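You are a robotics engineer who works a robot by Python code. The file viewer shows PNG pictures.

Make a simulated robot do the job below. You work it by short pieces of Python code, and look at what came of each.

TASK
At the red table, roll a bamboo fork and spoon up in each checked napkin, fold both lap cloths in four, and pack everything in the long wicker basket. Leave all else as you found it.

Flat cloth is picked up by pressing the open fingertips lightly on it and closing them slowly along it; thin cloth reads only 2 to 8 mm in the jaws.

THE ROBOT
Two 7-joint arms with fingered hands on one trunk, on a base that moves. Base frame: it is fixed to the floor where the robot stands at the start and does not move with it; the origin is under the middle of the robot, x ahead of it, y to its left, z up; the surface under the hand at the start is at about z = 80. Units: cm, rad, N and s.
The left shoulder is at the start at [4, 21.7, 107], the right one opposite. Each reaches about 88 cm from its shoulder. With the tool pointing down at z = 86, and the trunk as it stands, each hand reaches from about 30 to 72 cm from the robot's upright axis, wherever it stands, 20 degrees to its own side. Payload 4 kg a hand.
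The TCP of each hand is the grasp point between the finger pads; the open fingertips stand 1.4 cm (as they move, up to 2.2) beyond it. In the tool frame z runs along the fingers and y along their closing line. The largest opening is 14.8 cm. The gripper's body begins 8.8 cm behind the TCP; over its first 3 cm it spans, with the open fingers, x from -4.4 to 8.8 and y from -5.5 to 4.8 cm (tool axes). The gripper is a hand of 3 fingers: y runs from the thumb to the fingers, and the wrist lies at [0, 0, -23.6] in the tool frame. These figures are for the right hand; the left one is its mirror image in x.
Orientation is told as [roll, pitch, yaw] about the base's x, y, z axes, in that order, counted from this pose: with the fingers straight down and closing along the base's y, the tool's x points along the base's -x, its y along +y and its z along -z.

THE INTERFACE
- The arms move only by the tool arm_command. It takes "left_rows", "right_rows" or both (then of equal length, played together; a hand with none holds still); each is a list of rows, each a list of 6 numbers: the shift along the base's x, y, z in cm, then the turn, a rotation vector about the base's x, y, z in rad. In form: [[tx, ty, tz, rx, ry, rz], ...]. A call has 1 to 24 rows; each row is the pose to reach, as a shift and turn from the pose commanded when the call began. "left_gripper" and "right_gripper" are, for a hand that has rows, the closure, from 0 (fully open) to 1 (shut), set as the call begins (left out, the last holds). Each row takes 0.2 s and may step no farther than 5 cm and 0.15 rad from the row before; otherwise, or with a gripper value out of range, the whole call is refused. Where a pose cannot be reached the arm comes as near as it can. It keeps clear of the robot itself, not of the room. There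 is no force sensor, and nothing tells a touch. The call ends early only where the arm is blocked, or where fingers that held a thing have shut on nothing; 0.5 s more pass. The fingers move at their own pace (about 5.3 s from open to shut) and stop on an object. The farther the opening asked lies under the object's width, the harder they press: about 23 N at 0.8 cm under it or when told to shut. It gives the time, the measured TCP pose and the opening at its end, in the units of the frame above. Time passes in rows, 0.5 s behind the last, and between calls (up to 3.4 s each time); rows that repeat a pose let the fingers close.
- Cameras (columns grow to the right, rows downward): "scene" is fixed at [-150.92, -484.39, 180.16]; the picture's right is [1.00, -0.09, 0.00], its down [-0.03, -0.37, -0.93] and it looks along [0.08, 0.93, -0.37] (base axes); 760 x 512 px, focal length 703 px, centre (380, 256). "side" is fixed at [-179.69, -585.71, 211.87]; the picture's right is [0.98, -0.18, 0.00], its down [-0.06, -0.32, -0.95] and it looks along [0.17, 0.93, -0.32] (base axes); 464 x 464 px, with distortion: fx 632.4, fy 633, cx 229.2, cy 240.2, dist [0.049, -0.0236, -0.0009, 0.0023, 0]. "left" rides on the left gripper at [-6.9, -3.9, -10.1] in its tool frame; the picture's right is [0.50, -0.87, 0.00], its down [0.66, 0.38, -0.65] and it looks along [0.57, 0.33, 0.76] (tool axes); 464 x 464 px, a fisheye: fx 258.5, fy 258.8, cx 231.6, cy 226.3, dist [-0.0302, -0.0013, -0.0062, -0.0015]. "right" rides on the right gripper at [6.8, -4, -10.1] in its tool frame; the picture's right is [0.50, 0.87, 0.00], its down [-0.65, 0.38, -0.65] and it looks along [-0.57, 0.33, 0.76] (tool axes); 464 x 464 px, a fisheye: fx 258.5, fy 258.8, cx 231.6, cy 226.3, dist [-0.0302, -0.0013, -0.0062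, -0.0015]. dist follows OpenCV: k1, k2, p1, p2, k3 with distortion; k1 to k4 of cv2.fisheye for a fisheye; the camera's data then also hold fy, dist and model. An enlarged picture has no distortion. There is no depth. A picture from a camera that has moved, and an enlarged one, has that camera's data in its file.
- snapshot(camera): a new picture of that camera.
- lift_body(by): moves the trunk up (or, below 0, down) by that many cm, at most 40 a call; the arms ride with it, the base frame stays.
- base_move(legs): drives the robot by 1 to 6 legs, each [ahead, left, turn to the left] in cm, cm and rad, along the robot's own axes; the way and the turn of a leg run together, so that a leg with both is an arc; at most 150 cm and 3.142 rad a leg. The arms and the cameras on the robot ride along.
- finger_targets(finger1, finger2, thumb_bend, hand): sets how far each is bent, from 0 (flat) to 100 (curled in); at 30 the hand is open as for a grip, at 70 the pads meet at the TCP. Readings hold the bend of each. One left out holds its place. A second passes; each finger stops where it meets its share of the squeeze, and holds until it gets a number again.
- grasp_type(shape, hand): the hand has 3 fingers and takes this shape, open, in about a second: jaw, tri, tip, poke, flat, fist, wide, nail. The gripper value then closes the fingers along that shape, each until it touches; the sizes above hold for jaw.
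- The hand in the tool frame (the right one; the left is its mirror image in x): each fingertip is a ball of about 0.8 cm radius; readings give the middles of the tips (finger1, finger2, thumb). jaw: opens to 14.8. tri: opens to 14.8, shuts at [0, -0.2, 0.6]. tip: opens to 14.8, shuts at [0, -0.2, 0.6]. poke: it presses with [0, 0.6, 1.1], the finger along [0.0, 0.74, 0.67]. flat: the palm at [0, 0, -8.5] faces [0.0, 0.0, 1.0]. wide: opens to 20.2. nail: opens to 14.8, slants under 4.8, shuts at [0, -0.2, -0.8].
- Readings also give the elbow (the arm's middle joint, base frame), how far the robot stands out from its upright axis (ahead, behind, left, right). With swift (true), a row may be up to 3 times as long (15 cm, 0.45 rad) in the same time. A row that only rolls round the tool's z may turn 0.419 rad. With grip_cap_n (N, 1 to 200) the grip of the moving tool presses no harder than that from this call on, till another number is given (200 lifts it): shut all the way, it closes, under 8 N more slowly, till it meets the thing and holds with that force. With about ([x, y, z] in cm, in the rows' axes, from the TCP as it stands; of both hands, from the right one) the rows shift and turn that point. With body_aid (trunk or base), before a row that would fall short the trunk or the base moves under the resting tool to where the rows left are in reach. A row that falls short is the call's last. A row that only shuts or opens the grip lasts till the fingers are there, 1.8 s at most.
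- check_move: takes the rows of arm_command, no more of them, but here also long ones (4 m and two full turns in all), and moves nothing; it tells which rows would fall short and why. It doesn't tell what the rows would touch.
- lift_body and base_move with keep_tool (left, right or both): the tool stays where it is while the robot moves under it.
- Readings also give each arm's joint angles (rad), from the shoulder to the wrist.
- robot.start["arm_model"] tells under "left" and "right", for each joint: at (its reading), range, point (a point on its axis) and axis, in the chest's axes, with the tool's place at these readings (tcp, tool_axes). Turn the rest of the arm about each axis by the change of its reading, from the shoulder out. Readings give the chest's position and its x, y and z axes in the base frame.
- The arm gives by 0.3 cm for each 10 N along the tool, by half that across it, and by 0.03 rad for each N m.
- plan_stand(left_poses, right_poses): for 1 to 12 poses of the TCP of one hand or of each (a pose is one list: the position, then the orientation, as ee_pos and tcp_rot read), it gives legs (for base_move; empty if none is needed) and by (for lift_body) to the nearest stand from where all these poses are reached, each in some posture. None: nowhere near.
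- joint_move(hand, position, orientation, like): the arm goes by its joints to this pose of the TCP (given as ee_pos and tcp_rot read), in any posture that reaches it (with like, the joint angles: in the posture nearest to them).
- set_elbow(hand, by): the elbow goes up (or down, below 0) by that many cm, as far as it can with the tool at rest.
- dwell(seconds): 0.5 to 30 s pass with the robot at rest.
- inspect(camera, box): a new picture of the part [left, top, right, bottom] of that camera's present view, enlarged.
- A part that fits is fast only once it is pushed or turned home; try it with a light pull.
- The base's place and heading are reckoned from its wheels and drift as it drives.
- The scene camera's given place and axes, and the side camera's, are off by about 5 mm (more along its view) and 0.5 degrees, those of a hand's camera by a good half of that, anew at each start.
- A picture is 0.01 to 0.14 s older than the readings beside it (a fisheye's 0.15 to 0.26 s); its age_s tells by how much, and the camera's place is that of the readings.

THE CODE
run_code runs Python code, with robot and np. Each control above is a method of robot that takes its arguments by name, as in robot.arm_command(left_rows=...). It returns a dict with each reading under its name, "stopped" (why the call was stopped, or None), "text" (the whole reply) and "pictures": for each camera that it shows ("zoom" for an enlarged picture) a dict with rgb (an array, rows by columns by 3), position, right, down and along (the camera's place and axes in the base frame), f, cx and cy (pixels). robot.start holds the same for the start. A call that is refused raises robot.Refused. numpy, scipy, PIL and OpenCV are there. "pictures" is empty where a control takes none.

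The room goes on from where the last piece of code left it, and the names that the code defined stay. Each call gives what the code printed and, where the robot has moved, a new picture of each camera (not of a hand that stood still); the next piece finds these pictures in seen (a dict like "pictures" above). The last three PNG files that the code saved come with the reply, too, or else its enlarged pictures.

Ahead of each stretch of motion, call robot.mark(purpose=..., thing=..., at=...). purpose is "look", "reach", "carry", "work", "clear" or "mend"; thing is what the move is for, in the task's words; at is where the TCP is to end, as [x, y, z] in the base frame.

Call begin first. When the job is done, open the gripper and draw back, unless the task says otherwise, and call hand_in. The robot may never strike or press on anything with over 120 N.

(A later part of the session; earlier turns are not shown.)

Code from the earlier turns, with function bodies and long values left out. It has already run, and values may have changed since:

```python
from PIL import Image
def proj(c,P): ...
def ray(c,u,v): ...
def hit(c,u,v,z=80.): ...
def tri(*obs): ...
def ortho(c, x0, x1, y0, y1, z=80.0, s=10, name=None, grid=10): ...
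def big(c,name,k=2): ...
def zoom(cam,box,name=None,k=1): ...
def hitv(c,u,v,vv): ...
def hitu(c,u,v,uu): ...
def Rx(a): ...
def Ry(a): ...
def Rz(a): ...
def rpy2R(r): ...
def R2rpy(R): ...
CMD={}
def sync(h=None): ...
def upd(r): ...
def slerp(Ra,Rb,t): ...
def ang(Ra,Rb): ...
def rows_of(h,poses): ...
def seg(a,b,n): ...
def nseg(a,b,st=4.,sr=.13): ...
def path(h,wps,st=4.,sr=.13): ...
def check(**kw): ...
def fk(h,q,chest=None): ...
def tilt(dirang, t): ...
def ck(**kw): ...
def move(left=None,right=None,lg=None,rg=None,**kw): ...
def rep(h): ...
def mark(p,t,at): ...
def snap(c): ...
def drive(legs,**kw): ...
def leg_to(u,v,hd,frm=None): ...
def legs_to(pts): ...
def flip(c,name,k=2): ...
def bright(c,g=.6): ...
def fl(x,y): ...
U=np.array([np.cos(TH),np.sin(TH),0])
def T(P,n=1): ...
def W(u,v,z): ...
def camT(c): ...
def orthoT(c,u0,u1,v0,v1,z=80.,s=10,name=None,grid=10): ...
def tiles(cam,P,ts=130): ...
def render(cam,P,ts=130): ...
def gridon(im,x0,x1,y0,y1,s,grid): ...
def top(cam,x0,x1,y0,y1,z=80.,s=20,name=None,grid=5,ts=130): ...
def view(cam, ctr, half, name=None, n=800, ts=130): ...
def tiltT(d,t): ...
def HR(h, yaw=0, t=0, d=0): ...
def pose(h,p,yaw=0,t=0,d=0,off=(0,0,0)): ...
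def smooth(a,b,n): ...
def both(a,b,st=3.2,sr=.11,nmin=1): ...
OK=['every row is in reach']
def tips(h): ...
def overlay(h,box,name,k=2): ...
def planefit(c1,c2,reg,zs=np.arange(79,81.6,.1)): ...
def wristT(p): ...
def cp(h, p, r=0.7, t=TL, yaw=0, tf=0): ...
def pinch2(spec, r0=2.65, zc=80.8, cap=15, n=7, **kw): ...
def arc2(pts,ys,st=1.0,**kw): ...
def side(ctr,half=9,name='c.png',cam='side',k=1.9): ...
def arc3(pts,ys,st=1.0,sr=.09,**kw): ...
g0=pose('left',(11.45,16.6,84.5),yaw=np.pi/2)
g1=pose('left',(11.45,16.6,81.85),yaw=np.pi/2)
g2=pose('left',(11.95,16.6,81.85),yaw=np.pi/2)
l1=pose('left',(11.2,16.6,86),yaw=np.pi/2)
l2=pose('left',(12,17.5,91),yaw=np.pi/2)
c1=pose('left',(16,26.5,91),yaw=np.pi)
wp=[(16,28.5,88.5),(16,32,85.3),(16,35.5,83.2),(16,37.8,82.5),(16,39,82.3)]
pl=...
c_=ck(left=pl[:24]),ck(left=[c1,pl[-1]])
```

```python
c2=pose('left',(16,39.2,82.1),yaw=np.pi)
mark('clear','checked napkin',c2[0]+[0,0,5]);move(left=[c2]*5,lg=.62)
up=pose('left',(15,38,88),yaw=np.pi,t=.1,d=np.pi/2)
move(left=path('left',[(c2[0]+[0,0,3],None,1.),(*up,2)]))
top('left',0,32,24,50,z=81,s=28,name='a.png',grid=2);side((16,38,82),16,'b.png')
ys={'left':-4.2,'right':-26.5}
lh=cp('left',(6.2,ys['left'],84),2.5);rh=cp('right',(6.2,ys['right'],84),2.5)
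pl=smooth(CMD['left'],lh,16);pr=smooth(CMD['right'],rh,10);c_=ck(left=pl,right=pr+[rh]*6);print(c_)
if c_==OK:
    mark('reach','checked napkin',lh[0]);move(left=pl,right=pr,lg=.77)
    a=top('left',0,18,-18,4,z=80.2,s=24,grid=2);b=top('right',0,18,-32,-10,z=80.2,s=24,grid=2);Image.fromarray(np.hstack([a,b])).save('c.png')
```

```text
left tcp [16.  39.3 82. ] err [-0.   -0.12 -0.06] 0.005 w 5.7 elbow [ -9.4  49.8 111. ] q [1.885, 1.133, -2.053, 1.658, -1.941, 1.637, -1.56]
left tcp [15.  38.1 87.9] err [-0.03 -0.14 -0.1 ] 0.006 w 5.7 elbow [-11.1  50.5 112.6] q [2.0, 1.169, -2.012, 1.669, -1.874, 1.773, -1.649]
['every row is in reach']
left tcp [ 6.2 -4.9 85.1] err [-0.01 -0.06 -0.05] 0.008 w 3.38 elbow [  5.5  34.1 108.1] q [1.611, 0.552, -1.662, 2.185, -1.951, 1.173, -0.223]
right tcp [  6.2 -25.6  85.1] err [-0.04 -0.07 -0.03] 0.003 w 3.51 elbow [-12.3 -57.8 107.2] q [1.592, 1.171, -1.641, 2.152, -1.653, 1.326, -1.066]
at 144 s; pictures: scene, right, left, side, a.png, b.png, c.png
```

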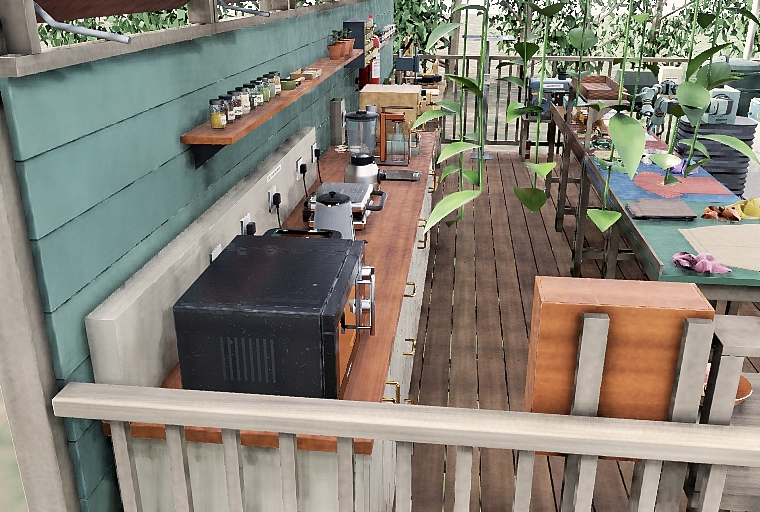

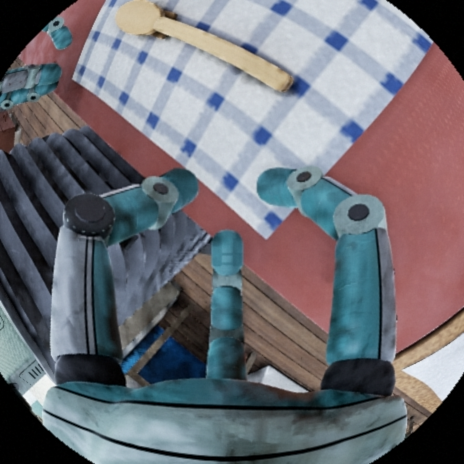

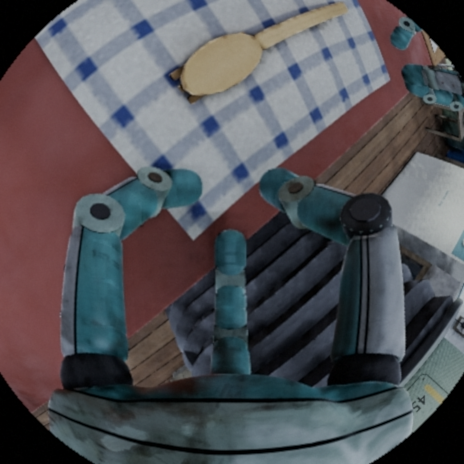

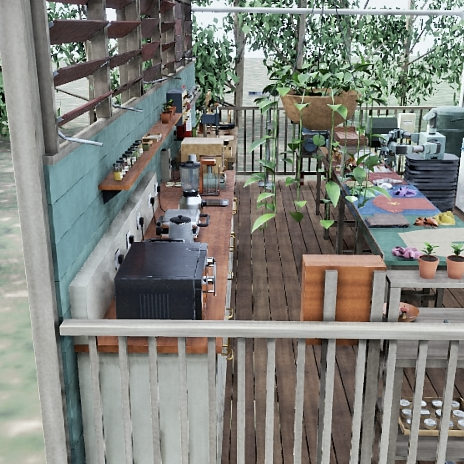

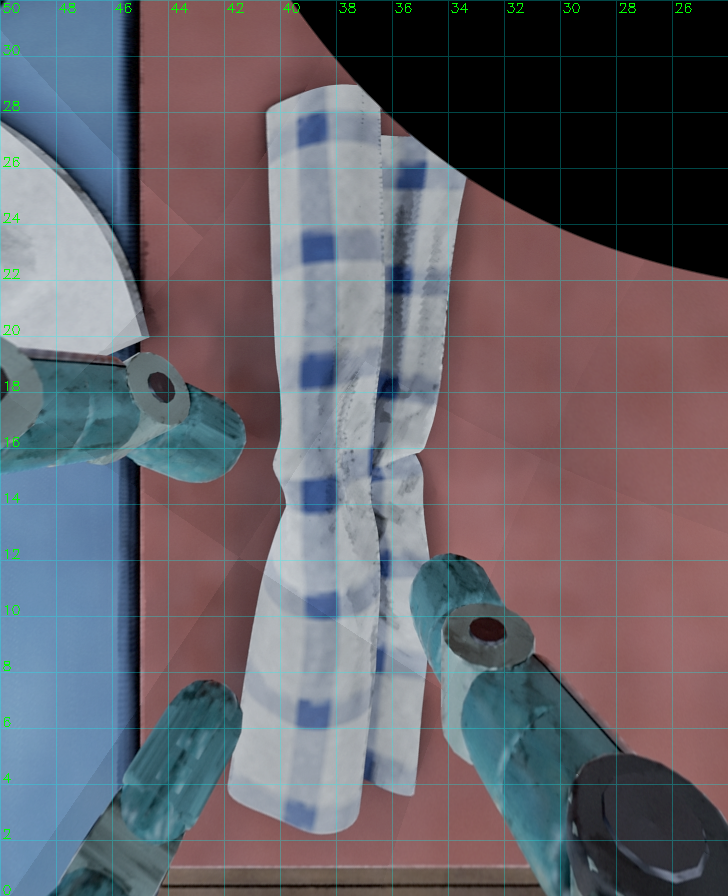

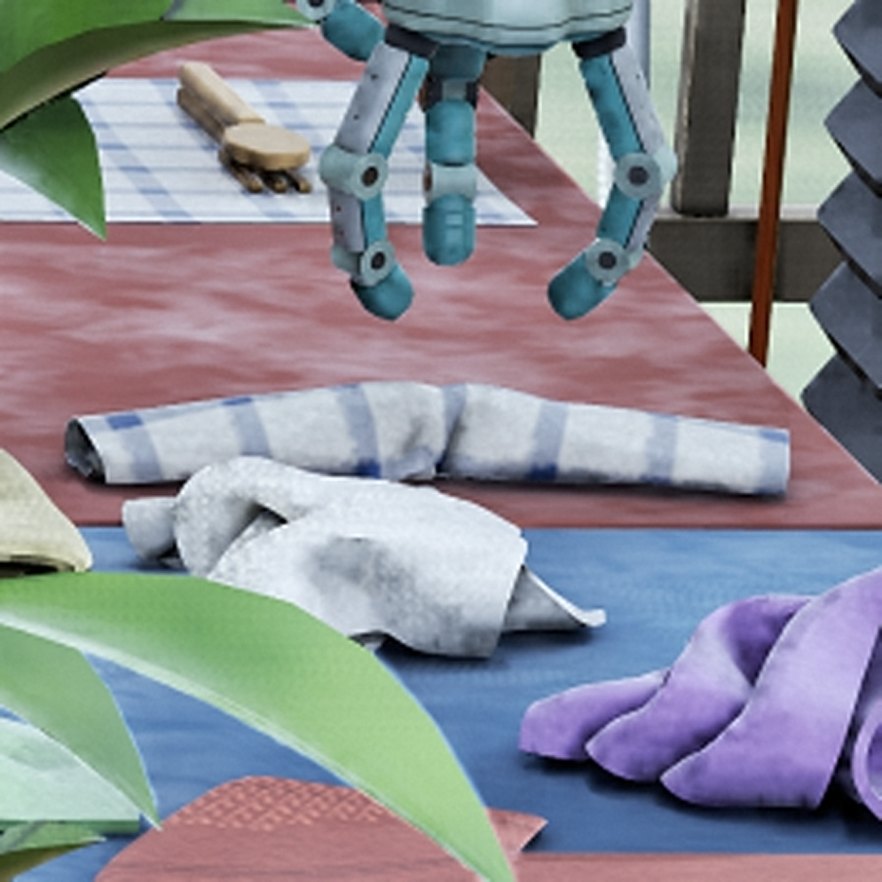

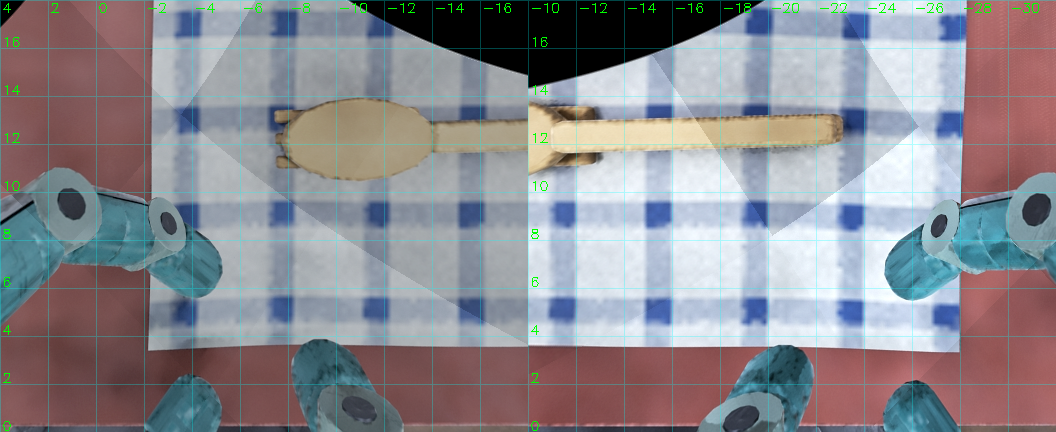

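```python
ys={'left':-3.9,'right':-26.2}
mark('reach','checked napkin',W(7.4,-26.2,81.5))
pinch2({h:(5.9,y,1.4) for h,y in ys.items()},r0=2.5,cap=12)
A=arc3([(7.5,82.4,0),(9,84.3,0),(11.2,85.1,0),(12.9,84.7,-.18),(14.1,83.6,-.35),(14.4,82.9,-.42)],ys);print(ck(**A))
mark('work','checked napkin',A['right'][-1][0]);move(**A);print(tips('left'),tips('right'))
side((13,-10,82),12,'a.png');view('left',(13,-15,82),12,'b.png')
```

```text
left tcp [ 5.9 -4.6 82.1] err [-0.04 -0.15  0.15] 0.005 w 3.4 elbow [  5.3  34.5 106. ] q [1.55, 0.56, -1.7, 2.192, -2.026, 1.141, -0.208]
right tcp [  5.9 -25.4  82. ] err [ 0.   -0.04  0.12] 0.005 w 3.51 elbow [-12.2 -57.8 105.9] q [1.52, 1.168, -1.662, 2.157, -1.698, 1.253, -1.045]
left [[ 8.04 -3.77 81.07]
 [ 3.61 -3.79 81.  ]
 [ 5.89 -7.   82.8 ]]
right [[  8.1  -26.24  80.93]
 [  3.73 -26.16  81.  ]
 [  5.94 -22.91  82.74]]
left tcp [ 7.3 -3.9 81.7] err [-0.   -0.07  0.22] 0.006 w 0.0 elbow [  5.   35.1 105.7] q [1.546, 0.579, -1.702, 2.147, -1.984, 1.127, -0.281]
right tcp [  7.2 -26.1  81.7] err [ 0.04 -0.08  0.22] 0.005 w 0.0 elbow [-11.9 -57.6 106.1] q [1.55, 1.155, -1.702, 2.094, -1.66, 1.246, -1.105]
left [[ 7.88 -3.8  81.02]
 [ 6.5  -4.02 81.  ]
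 [ 7.32 -4.8  81.33]]
right [[  7.96 -26.09  81.05]
 [  6.5  -25.97  80.95]
 [  7.3  -25.4   81.19]]
['every row is in reach']
left tcp [14.6 -3.8 83.6] err [ 0.01 -0.13  0.04] 0.006 w 0.0 elbow [  7.1  30.4 105.5] q [1.538, 0.438, -1.662, 1.482, -1.395, 1.463, -0.956]
right tcp [ 14.6 -26.1  83.5] err [ 0.06 -0.13 -0.02] 0.006 w 0.0 elbow [ -1.7 -49.9 107.1] q [1.599, 0.806, -1.766, 1.414, -1.428, 1.773, -1.525]
[[14.84 -3.73 82.64]
 [13.56 -4.04 83.16]
 [14.44 -4.46 83.2 ]] [[ 14.97 -26.04  82.62]
 [ 13.6  -25.99  83.17]
 [ 14.42 -25.39  83.16]]
at 151 s; pictures: scene, right, left, side, a.png, b.png
```

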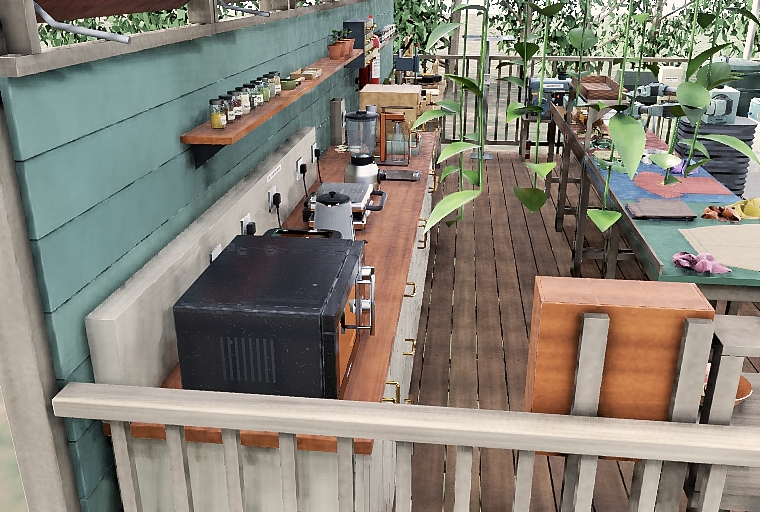

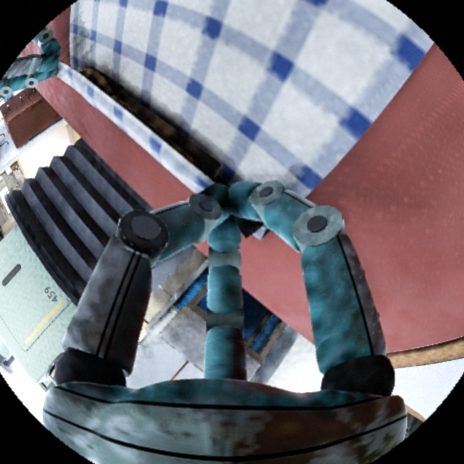

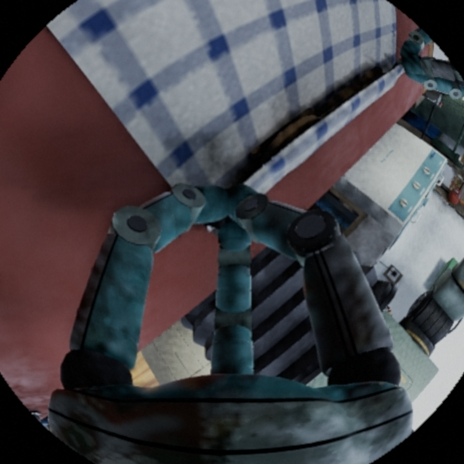

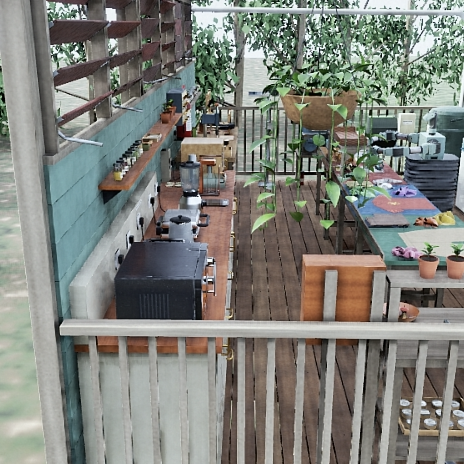

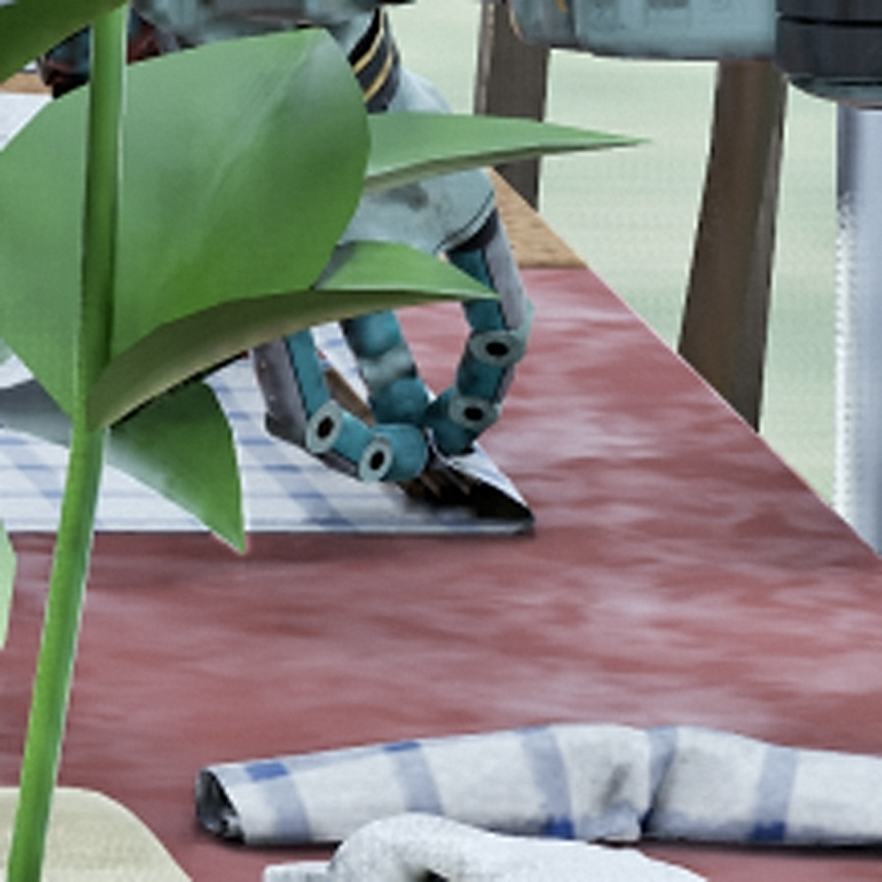

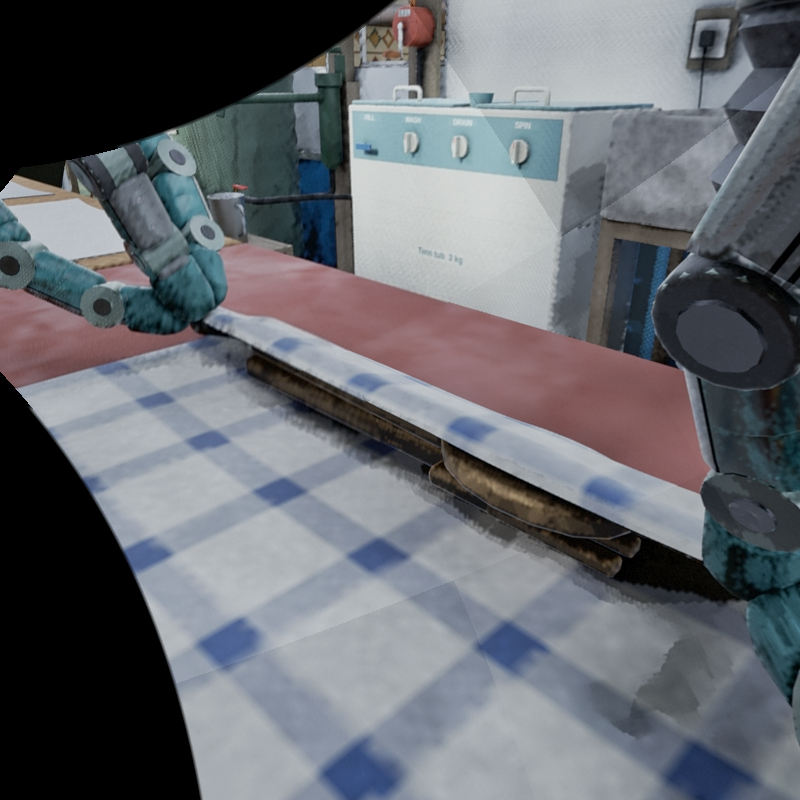

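```python
A=arc3([(14.5,82.5,-.42)],ys,st=.3)
mark('work','checked napkin',A['right'][-1][0]);move(**A)
move(left=[CMD['left']]*3,right=[CMD['right']]*3,lg=.8,rg=.8)
A={h:path(h,[(CMD[h][0]+[0,0,2.2]+U*1.0,None,1.2),(*cp(h,(27.1,y,83.6),2.5),2.4)],sr=.08) for h,y in ys.items()};print(ck(**A))
mark('reach','checked napkin',A['right'][-1][0]);move(**A,lg=.77,rg=.77)
top('left',8,34,-32,2,z=80.2,s=28,name='a.png',grid=2);top('right',8,34,-32,2,z=80.2,s=28,name='b.png',grid=2)
side((13,-10,82),12,'c.png')
```

```text
left tcp [14.8 -3.8 83.1] err [-0.03 -0.08 -0.01] 0.004 w 0.0 elbow [  7.1  30.2 105.3] q [1.532, 0.435, -1.663, 1.473, -1.398, 1.459, -0.962]
right tcp [ 14.8 -26.1  83.1] err [-0.   -0.09 -0.01] 0.004 w 0.0 elbow [ -1.6 -49.8 106.9] q [1.592, 0.801, -1.768, 1.405, -1.429, 1.768, -1.531]
left tcp [14.8 -3.8 83.1] err [-0.03 -0.13 -0.02] 0.004 w 2.78 elbow [  7.1  30.3 105.3] q [1.532, 0.435, -1.663, 1.475, -1.398, 1.459, -0.962]
right tcp [ 14.8 -26.1  83.1] err [-0.01 -0.06  0.01] 0.004 w 3.08 elbow [ -1.6 -49.8 106.9] q [1.592, 0.801, -1.768, 1.405, -1.429, 1.768, -1.532]
['every row is in reach']
left tcp [27.1 -4.5 84.6] err [-0.09 -0.17 -0.08] 0.008 w 3.13 elbow [  8.   27.1 107.5] q [1.595, 0.346, -1.665, 1.257, -1.566, 1.311, -1.1]
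right tcp [ 27.1 -25.3  84.7] err [ 0.01 -0.05 -0.02] 0.004 w 3.48 elbow [  0.9 -46.7 107.3] q [1.595, 0.695, -1.667, 1.201, -1.515, 1.531, -1.623]
at 156 s; pictures: scene, right, left, side, a.png, b.png, c.png
```

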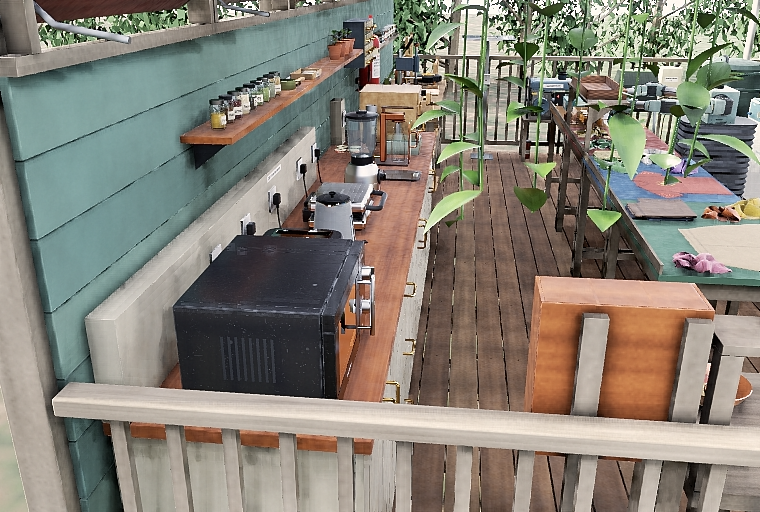

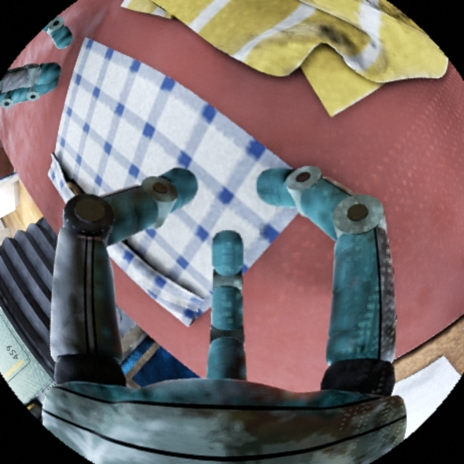

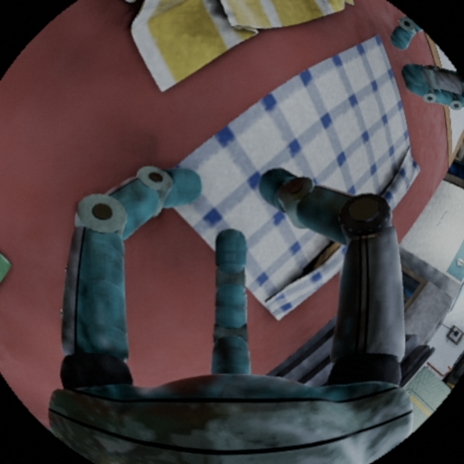

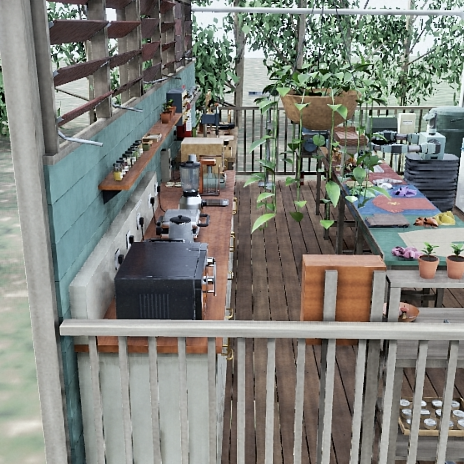

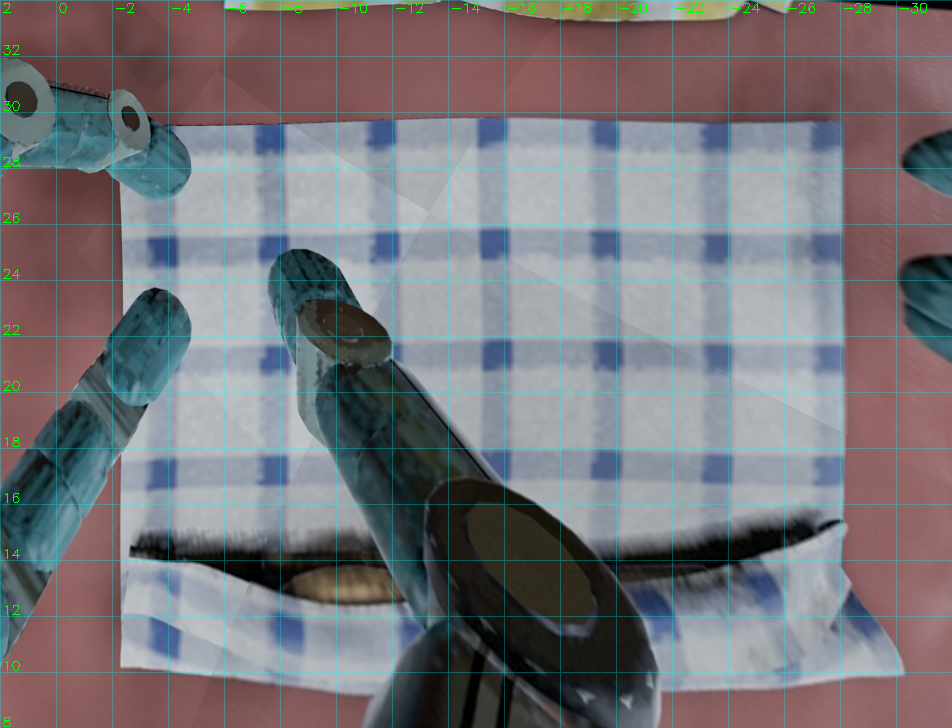

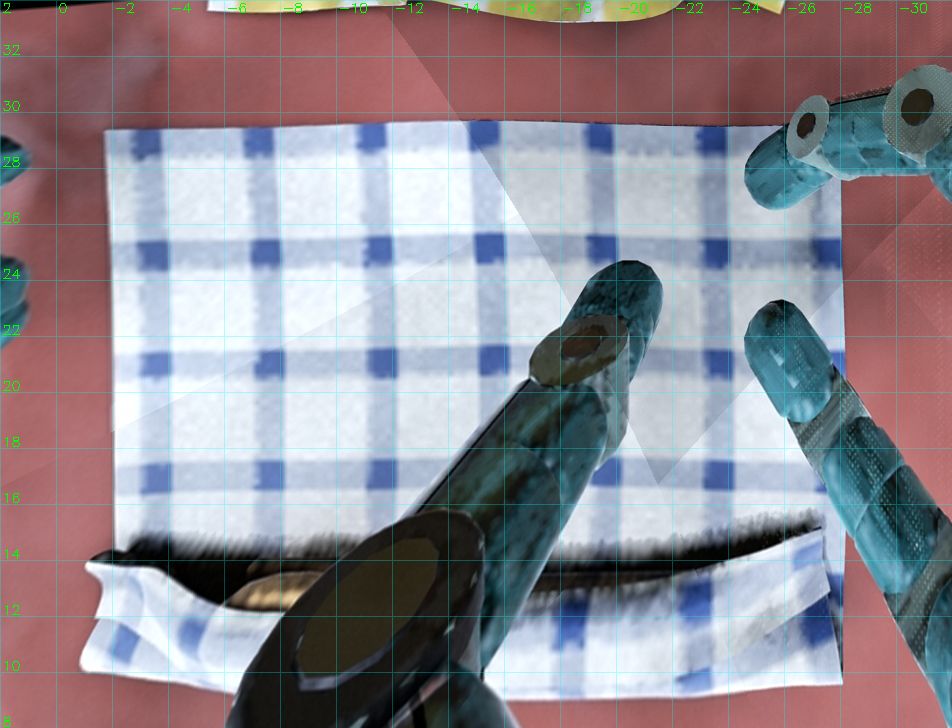

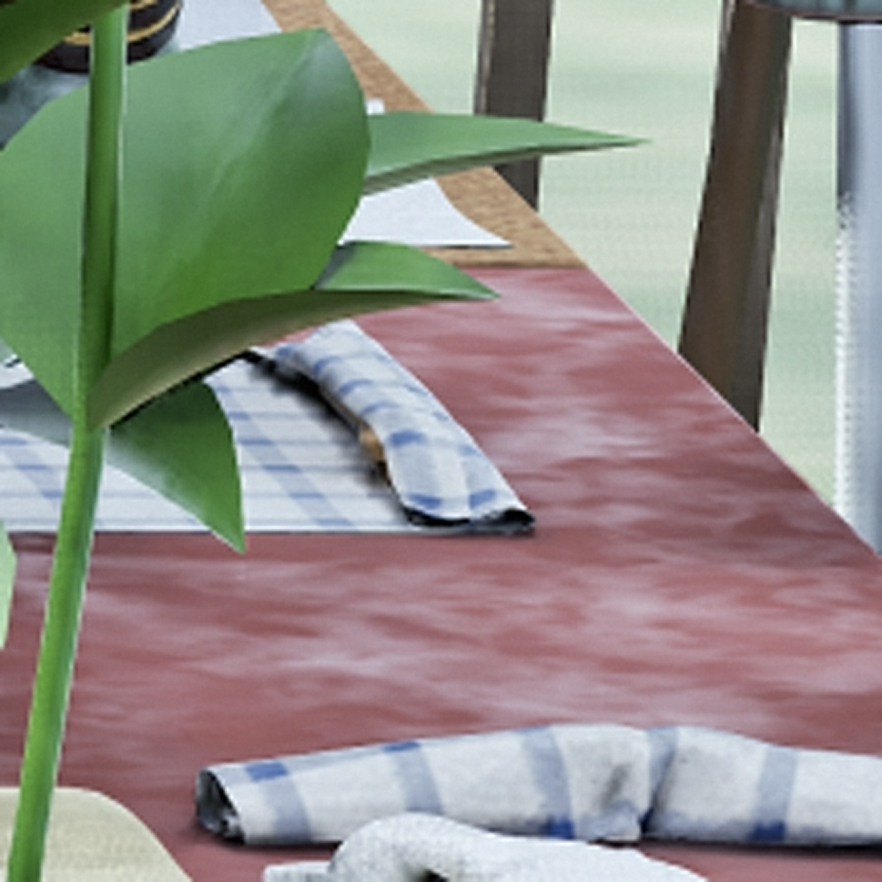

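```python
ys={'left':-3.9,'right':-26.4}
mark('reach','checked napkin',W(25.6,-26.4,81.5))
pinch2({h:(27.0,y,-1.4) for h,y in ys.items()},r0=2.45,cap=12)
A=arc2([(25.5,82),(24.9,84.3),(22.5,88.2),(18.5,90.9),(14.6,91.6),(10.5,90.6),(7.6,88.1),(6.2,85.2),(5.9,83.2),(6.0,82.1)],ys,st=1.7);print(ck(**{h:p[:24] for h,p in A.items()}))
mark('work','checked napkin',A['right'][-1][0]);move(**A);print(tips('left'),tips('right'))
side((11,-8,82),12,'c.png');view('left',(11,-15,82),14,'a.png')
```

```text
left tcp [27.1 -4.5 82.1] err [-0.1  -0.14  0.19] 0.007 w 3.21 elbow [  8.   27.1 105.9] q [1.552, 0.344, -1.672, 1.253, -1.58, 1.269, -1.096]
right tcp [ 27.  -25.5  82. ] err [ 0.03 -0.07  0.11] 0.003 w 3.51 elbow [  0.9 -46.7 105.8] q [1.545, 0.698, -1.663, 1.197, -1.517, 1.485, -1.628]
left [[29.15 -3.79 80.94]
 [25.   -3.78 81.05]
 [27.04 -7.02 82.74]]
right [[ 29.09 -26.38  80.99]
 [ 24.79 -26.31  81.03]
 [ 26.96 -23.06  82.75]]
left tcp [25.6 -3.8 81.8] err [-0.07 -0.1   0.28] 0.006 w 0.0 elbow [  7.5  28.7 105.7] q [1.546, 0.391, -1.674, 1.346, -1.599, 1.239, -1.04]
right tcp [ 25.6 -26.3  81.8] err [-0.02 -0.13  0.27] 0.003 w 0.0 elbow [ -0.3 -48.1 105.7] q [1.538, 0.745, -1.66, 1.269, -1.522, 1.464, -1.6]
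left [[26.44 -3.99 81.04]
 [25.02 -3.87 81.01]
 [25.67 -4.73 81.33]]
right [[ 26.35 -26.11  81.07]
 [ 25.   -26.17  81.05]
 [ 25.59 -25.42  81.25]]
['every row is in reach']
left tcp [ 6.  -3.8 82.8] err [ 0.01 -0.13 -0.04] 0.007 w 0.0 elbow [  5.   35.1 107. ] q [1.59, 0.581, -1.717, 2.203, -1.984, 1.122, -0.216]
right tcp [  5.9 -26.3  82.8] err [ 0.07 -0.06 -0.  ] 0.003 w 0.0 elbow [-13.  -58.1 106.5] q [1.569, 1.189, -1.688, 2.149, -1.663, 1.272, -1.086]
[[ 6.76 -3.97 82.01]
 [ 5.34 -3.86 81.99]
 [ 6.02 -4.54 82.37]] [[  6.69 -26.23  81.93]
 [  5.33 -26.26  82.08]
 [  5.92 -25.51  82.27]]
at 165 s; pictures: scene, right, left, side, c.png, a.png
```

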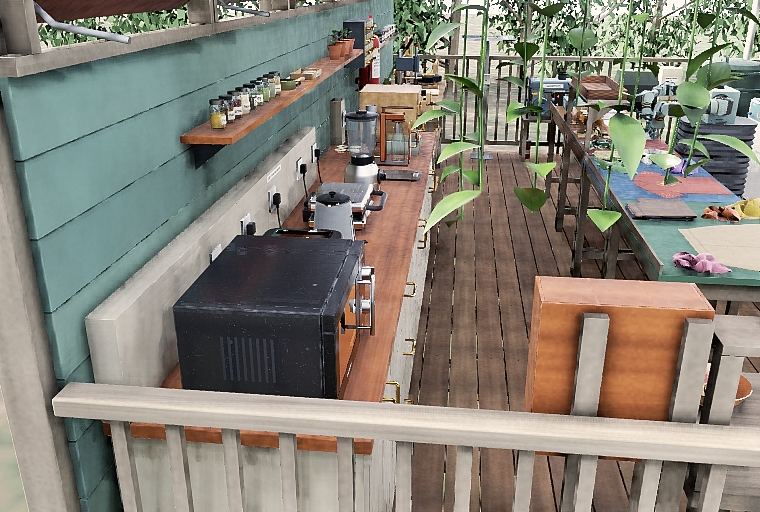

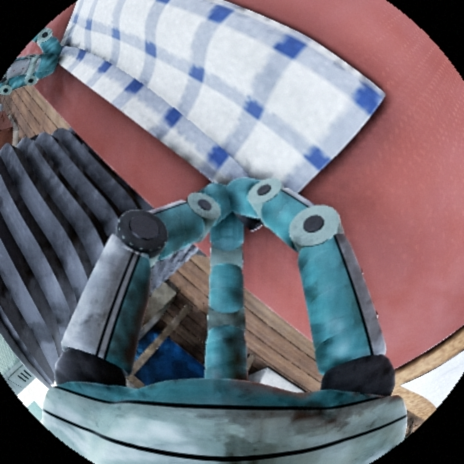

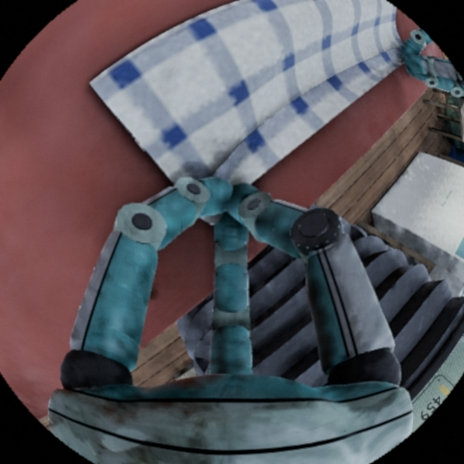

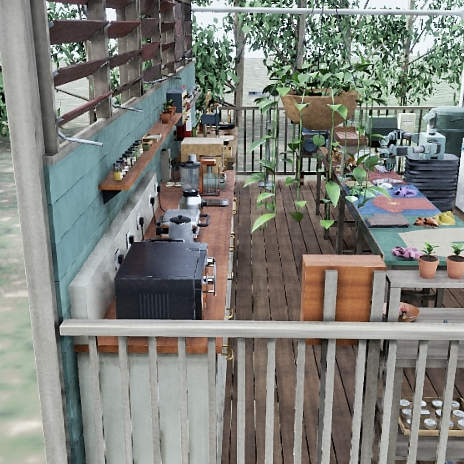

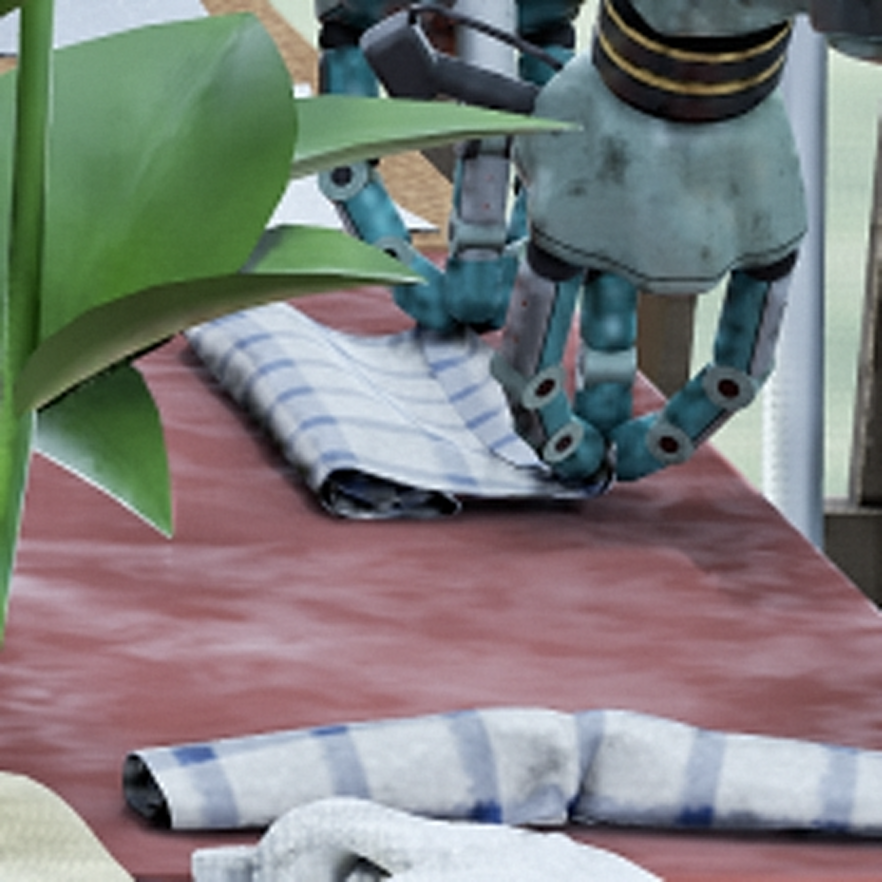

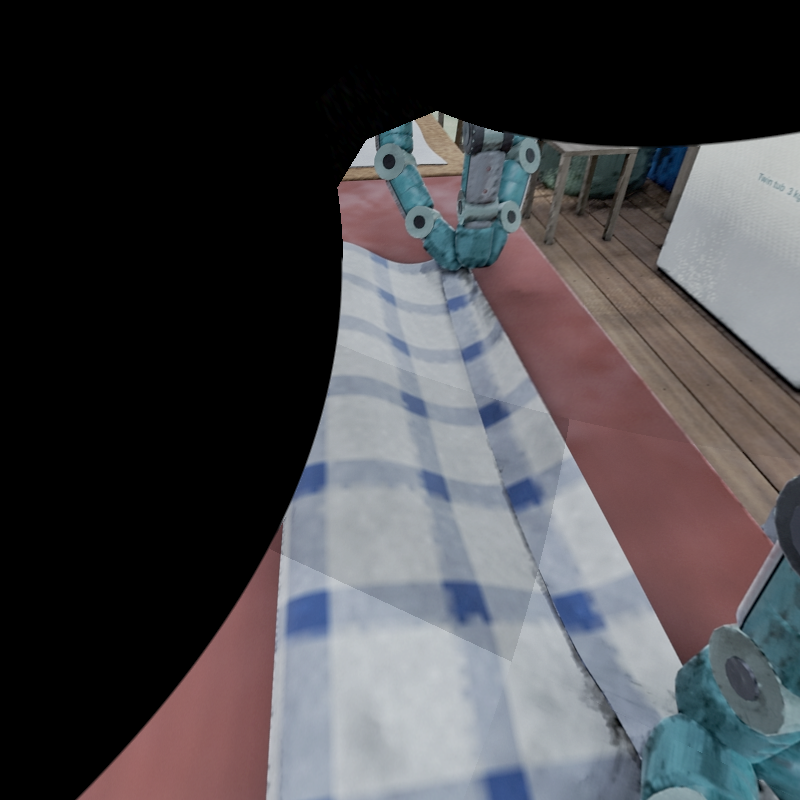

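```python
move(left=[CMD['left']]*3,right=[CMD['right']]*3,lg=.77,rg=.77)
g0=pose('right',(11.3,-15.4,85),yaw=np.pi/2)
up=(CMD['right'][0]+[0,0,3],CMD['right'][1]);pr=seg(CMD['right'],up,2)+smooth(up,g0,15)
lw=cp('left',(14,8,88),2.5);up=(CMD['left'][0]+[0,0,3],CMD['left'][1]);pl=seg(CMD['left'],up,2)+smooth(up,lw,10)
print(ck(right=pr))
mark('reach','checked napkin',g0[0]);move(left=pl,right=pr,rg=.48)
top('right',-2,20,-32,2,z=81.2,s=28,name='b.png',grid=2);side((11,-8,82),12,'c.png');print(tips('right'))
```

```text
left tcp [ 6.  -3.7 82.7] err [-0.   -0.18 -0.05] 0.007 w 3.43 elbow [  4.9  35.2 107. ] q [1.59, 0.581, -1.717, 2.203, -1.984, 1.122, -0.216]
right tcp [  5.9 -26.4  82.8] err [ 0.07 -0.04  0.03] 0.003 w 3.54 elbow [-13.  -58.1 106.5] q [1.569, 1.189, -1.688, 2.149, -1.663, 1.274, -1.086]
['every row is in reach']
left tcp [14.   7.4 89.1] err [-0.02 -0.16 -0.04] 0.006 w 3.43 elbow [ -0.4  42.5 110.7] q [1.721, 0.827, -1.681, 1.957, -1.607, 1.281, -0.845]
right tcp [ 11.3 -15.2  85. ] err [-0.01 -0.16  0.03] 0.002 w 7.7 elbow [  3.6 -42.  111. ] q [1.707, 0.545, -1.693, 1.984, -2.039, 1.782, 0.852]
[[  8.94 -19.29  84.45]
 [  8.99 -11.17  84.45]
 [ 15.95 -15.28  84.37]]
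at 171 s; pictures: scene, right, left, side, b.png, c.png
```

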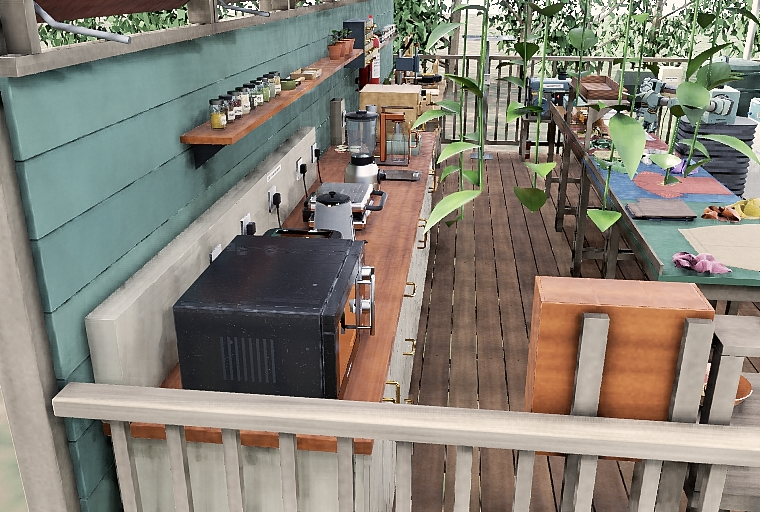

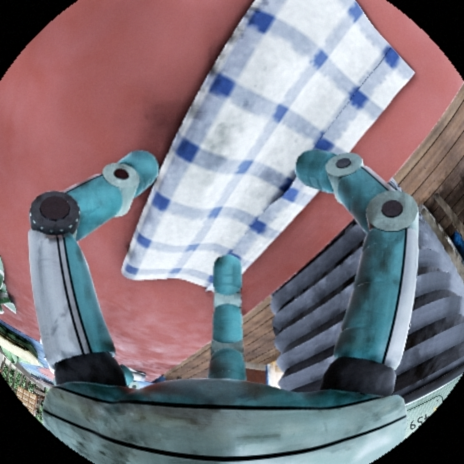

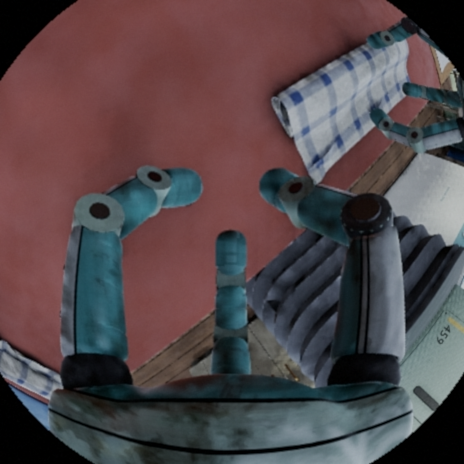

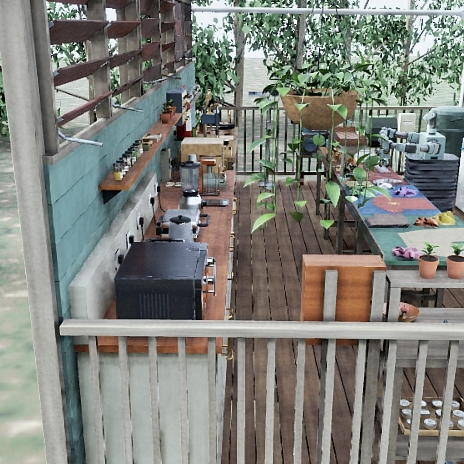

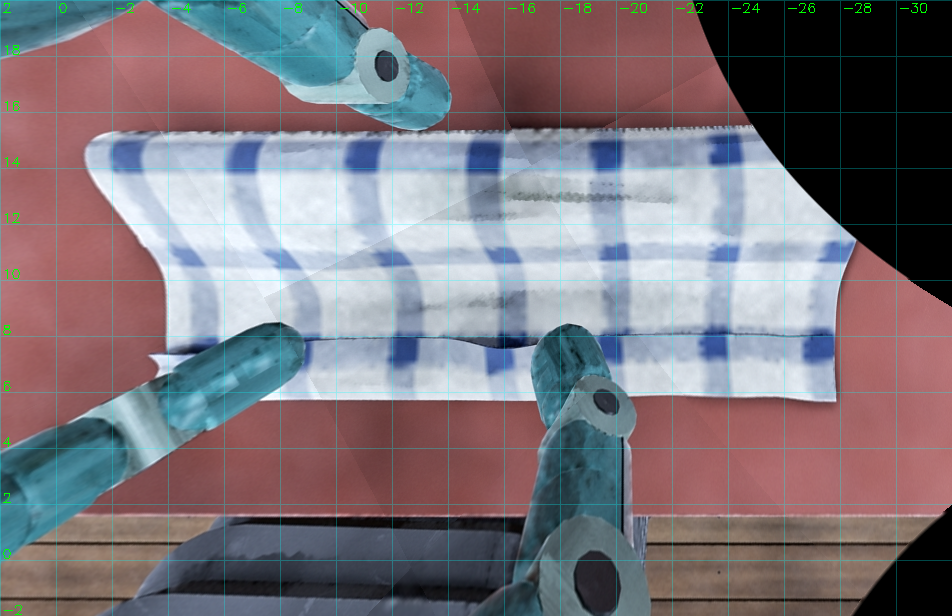

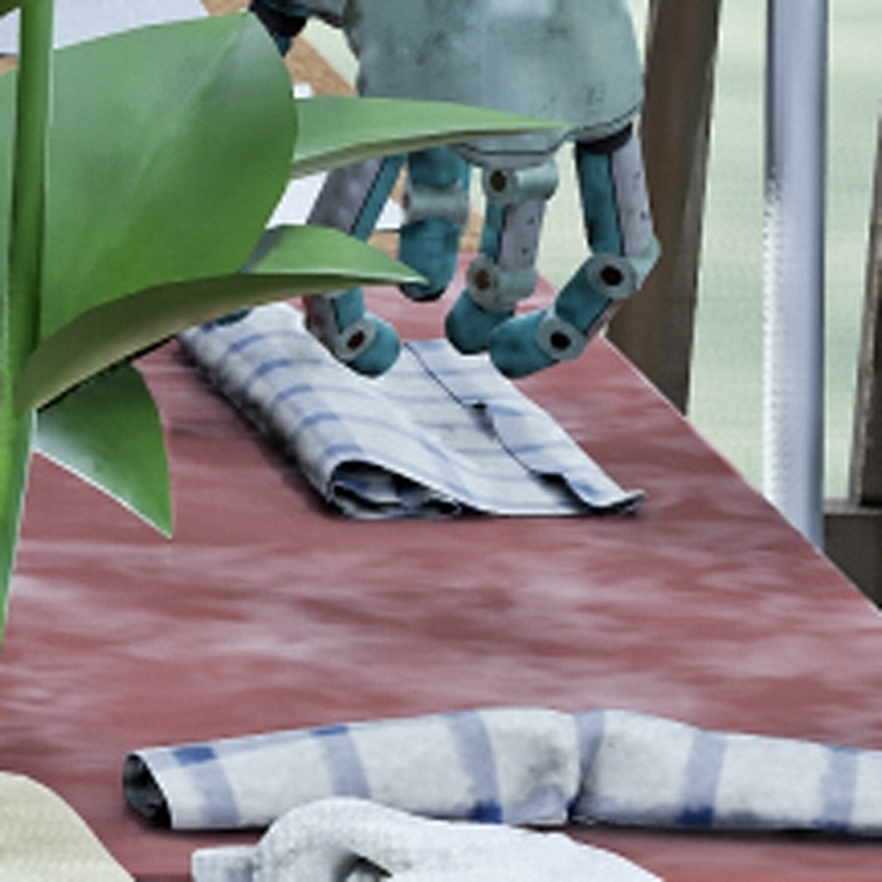

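```python
g1=pose('right',(11.7,-15.6,81.85),yaw=np.pi/2);g2=pose('right',(12.1,-15.6,81.85),yaw=np.pi/2)
mark('reach','checked napkin',g1[0]);move(right=seg(CMD['right'],g1,4))
move(right=seg(g1,g2,5)+[g2]*5,rg=1,grip_cap_n=10);print(tips('right'))
view('left',(12,-12,82),9,'a.png')
l1=pose('right',(11.3,-15.6,86),yaw=np.pi/2);l2=pose('right',(12,-16.5,91),yaw=np.pi/2)
mark('work','checked napkin',l2[0]);move(right=path('right',[(*l1,1.),(*l2,1.7)]));print(tips('right'))
view('left',(12,-12,86),11,'b.png');side((12,-12,86),12,'c.png')
```

```text
right tcp [ 11.6 -15.5  81.9] err [ 0.05 -0.15  0.05] 0.003 w 7.7 elbow [  3.7 -42.1 109. ] q [1.648, 0.545, -1.721, 1.972, -2.086, 1.737, 0.864]
right tcp [ 12.  -15.4  81.9] err [ 0.05 -0.2   0.02] 0.002 w 0.81 elbow [  3.8 -42.  109. ] q [1.648, 0.541, -1.723, 1.957, -2.084, 1.735, 0.853]
[[ 11.41 -16.12  81.21]
 [ 11.45 -14.47  81.18]
 [ 14.13 -15.41  81.1 ]]
right tcp [ 12.  -16.3  91. ] err [-0.02 -0.17  0.02] 0.002 w 0.81 elbow [  2.5 -42.7 114.9] q [1.826, 0.565, -1.66, 1.939, -1.948, 1.868, 0.744]
[[ 11.38 -17.04  90.36]
 [ 11.42 -15.39  90.33]
 [ 14.1  -16.33  90.25]]
at 180 s; pictures: scene, right, side, a.png, b.png, c.png
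```

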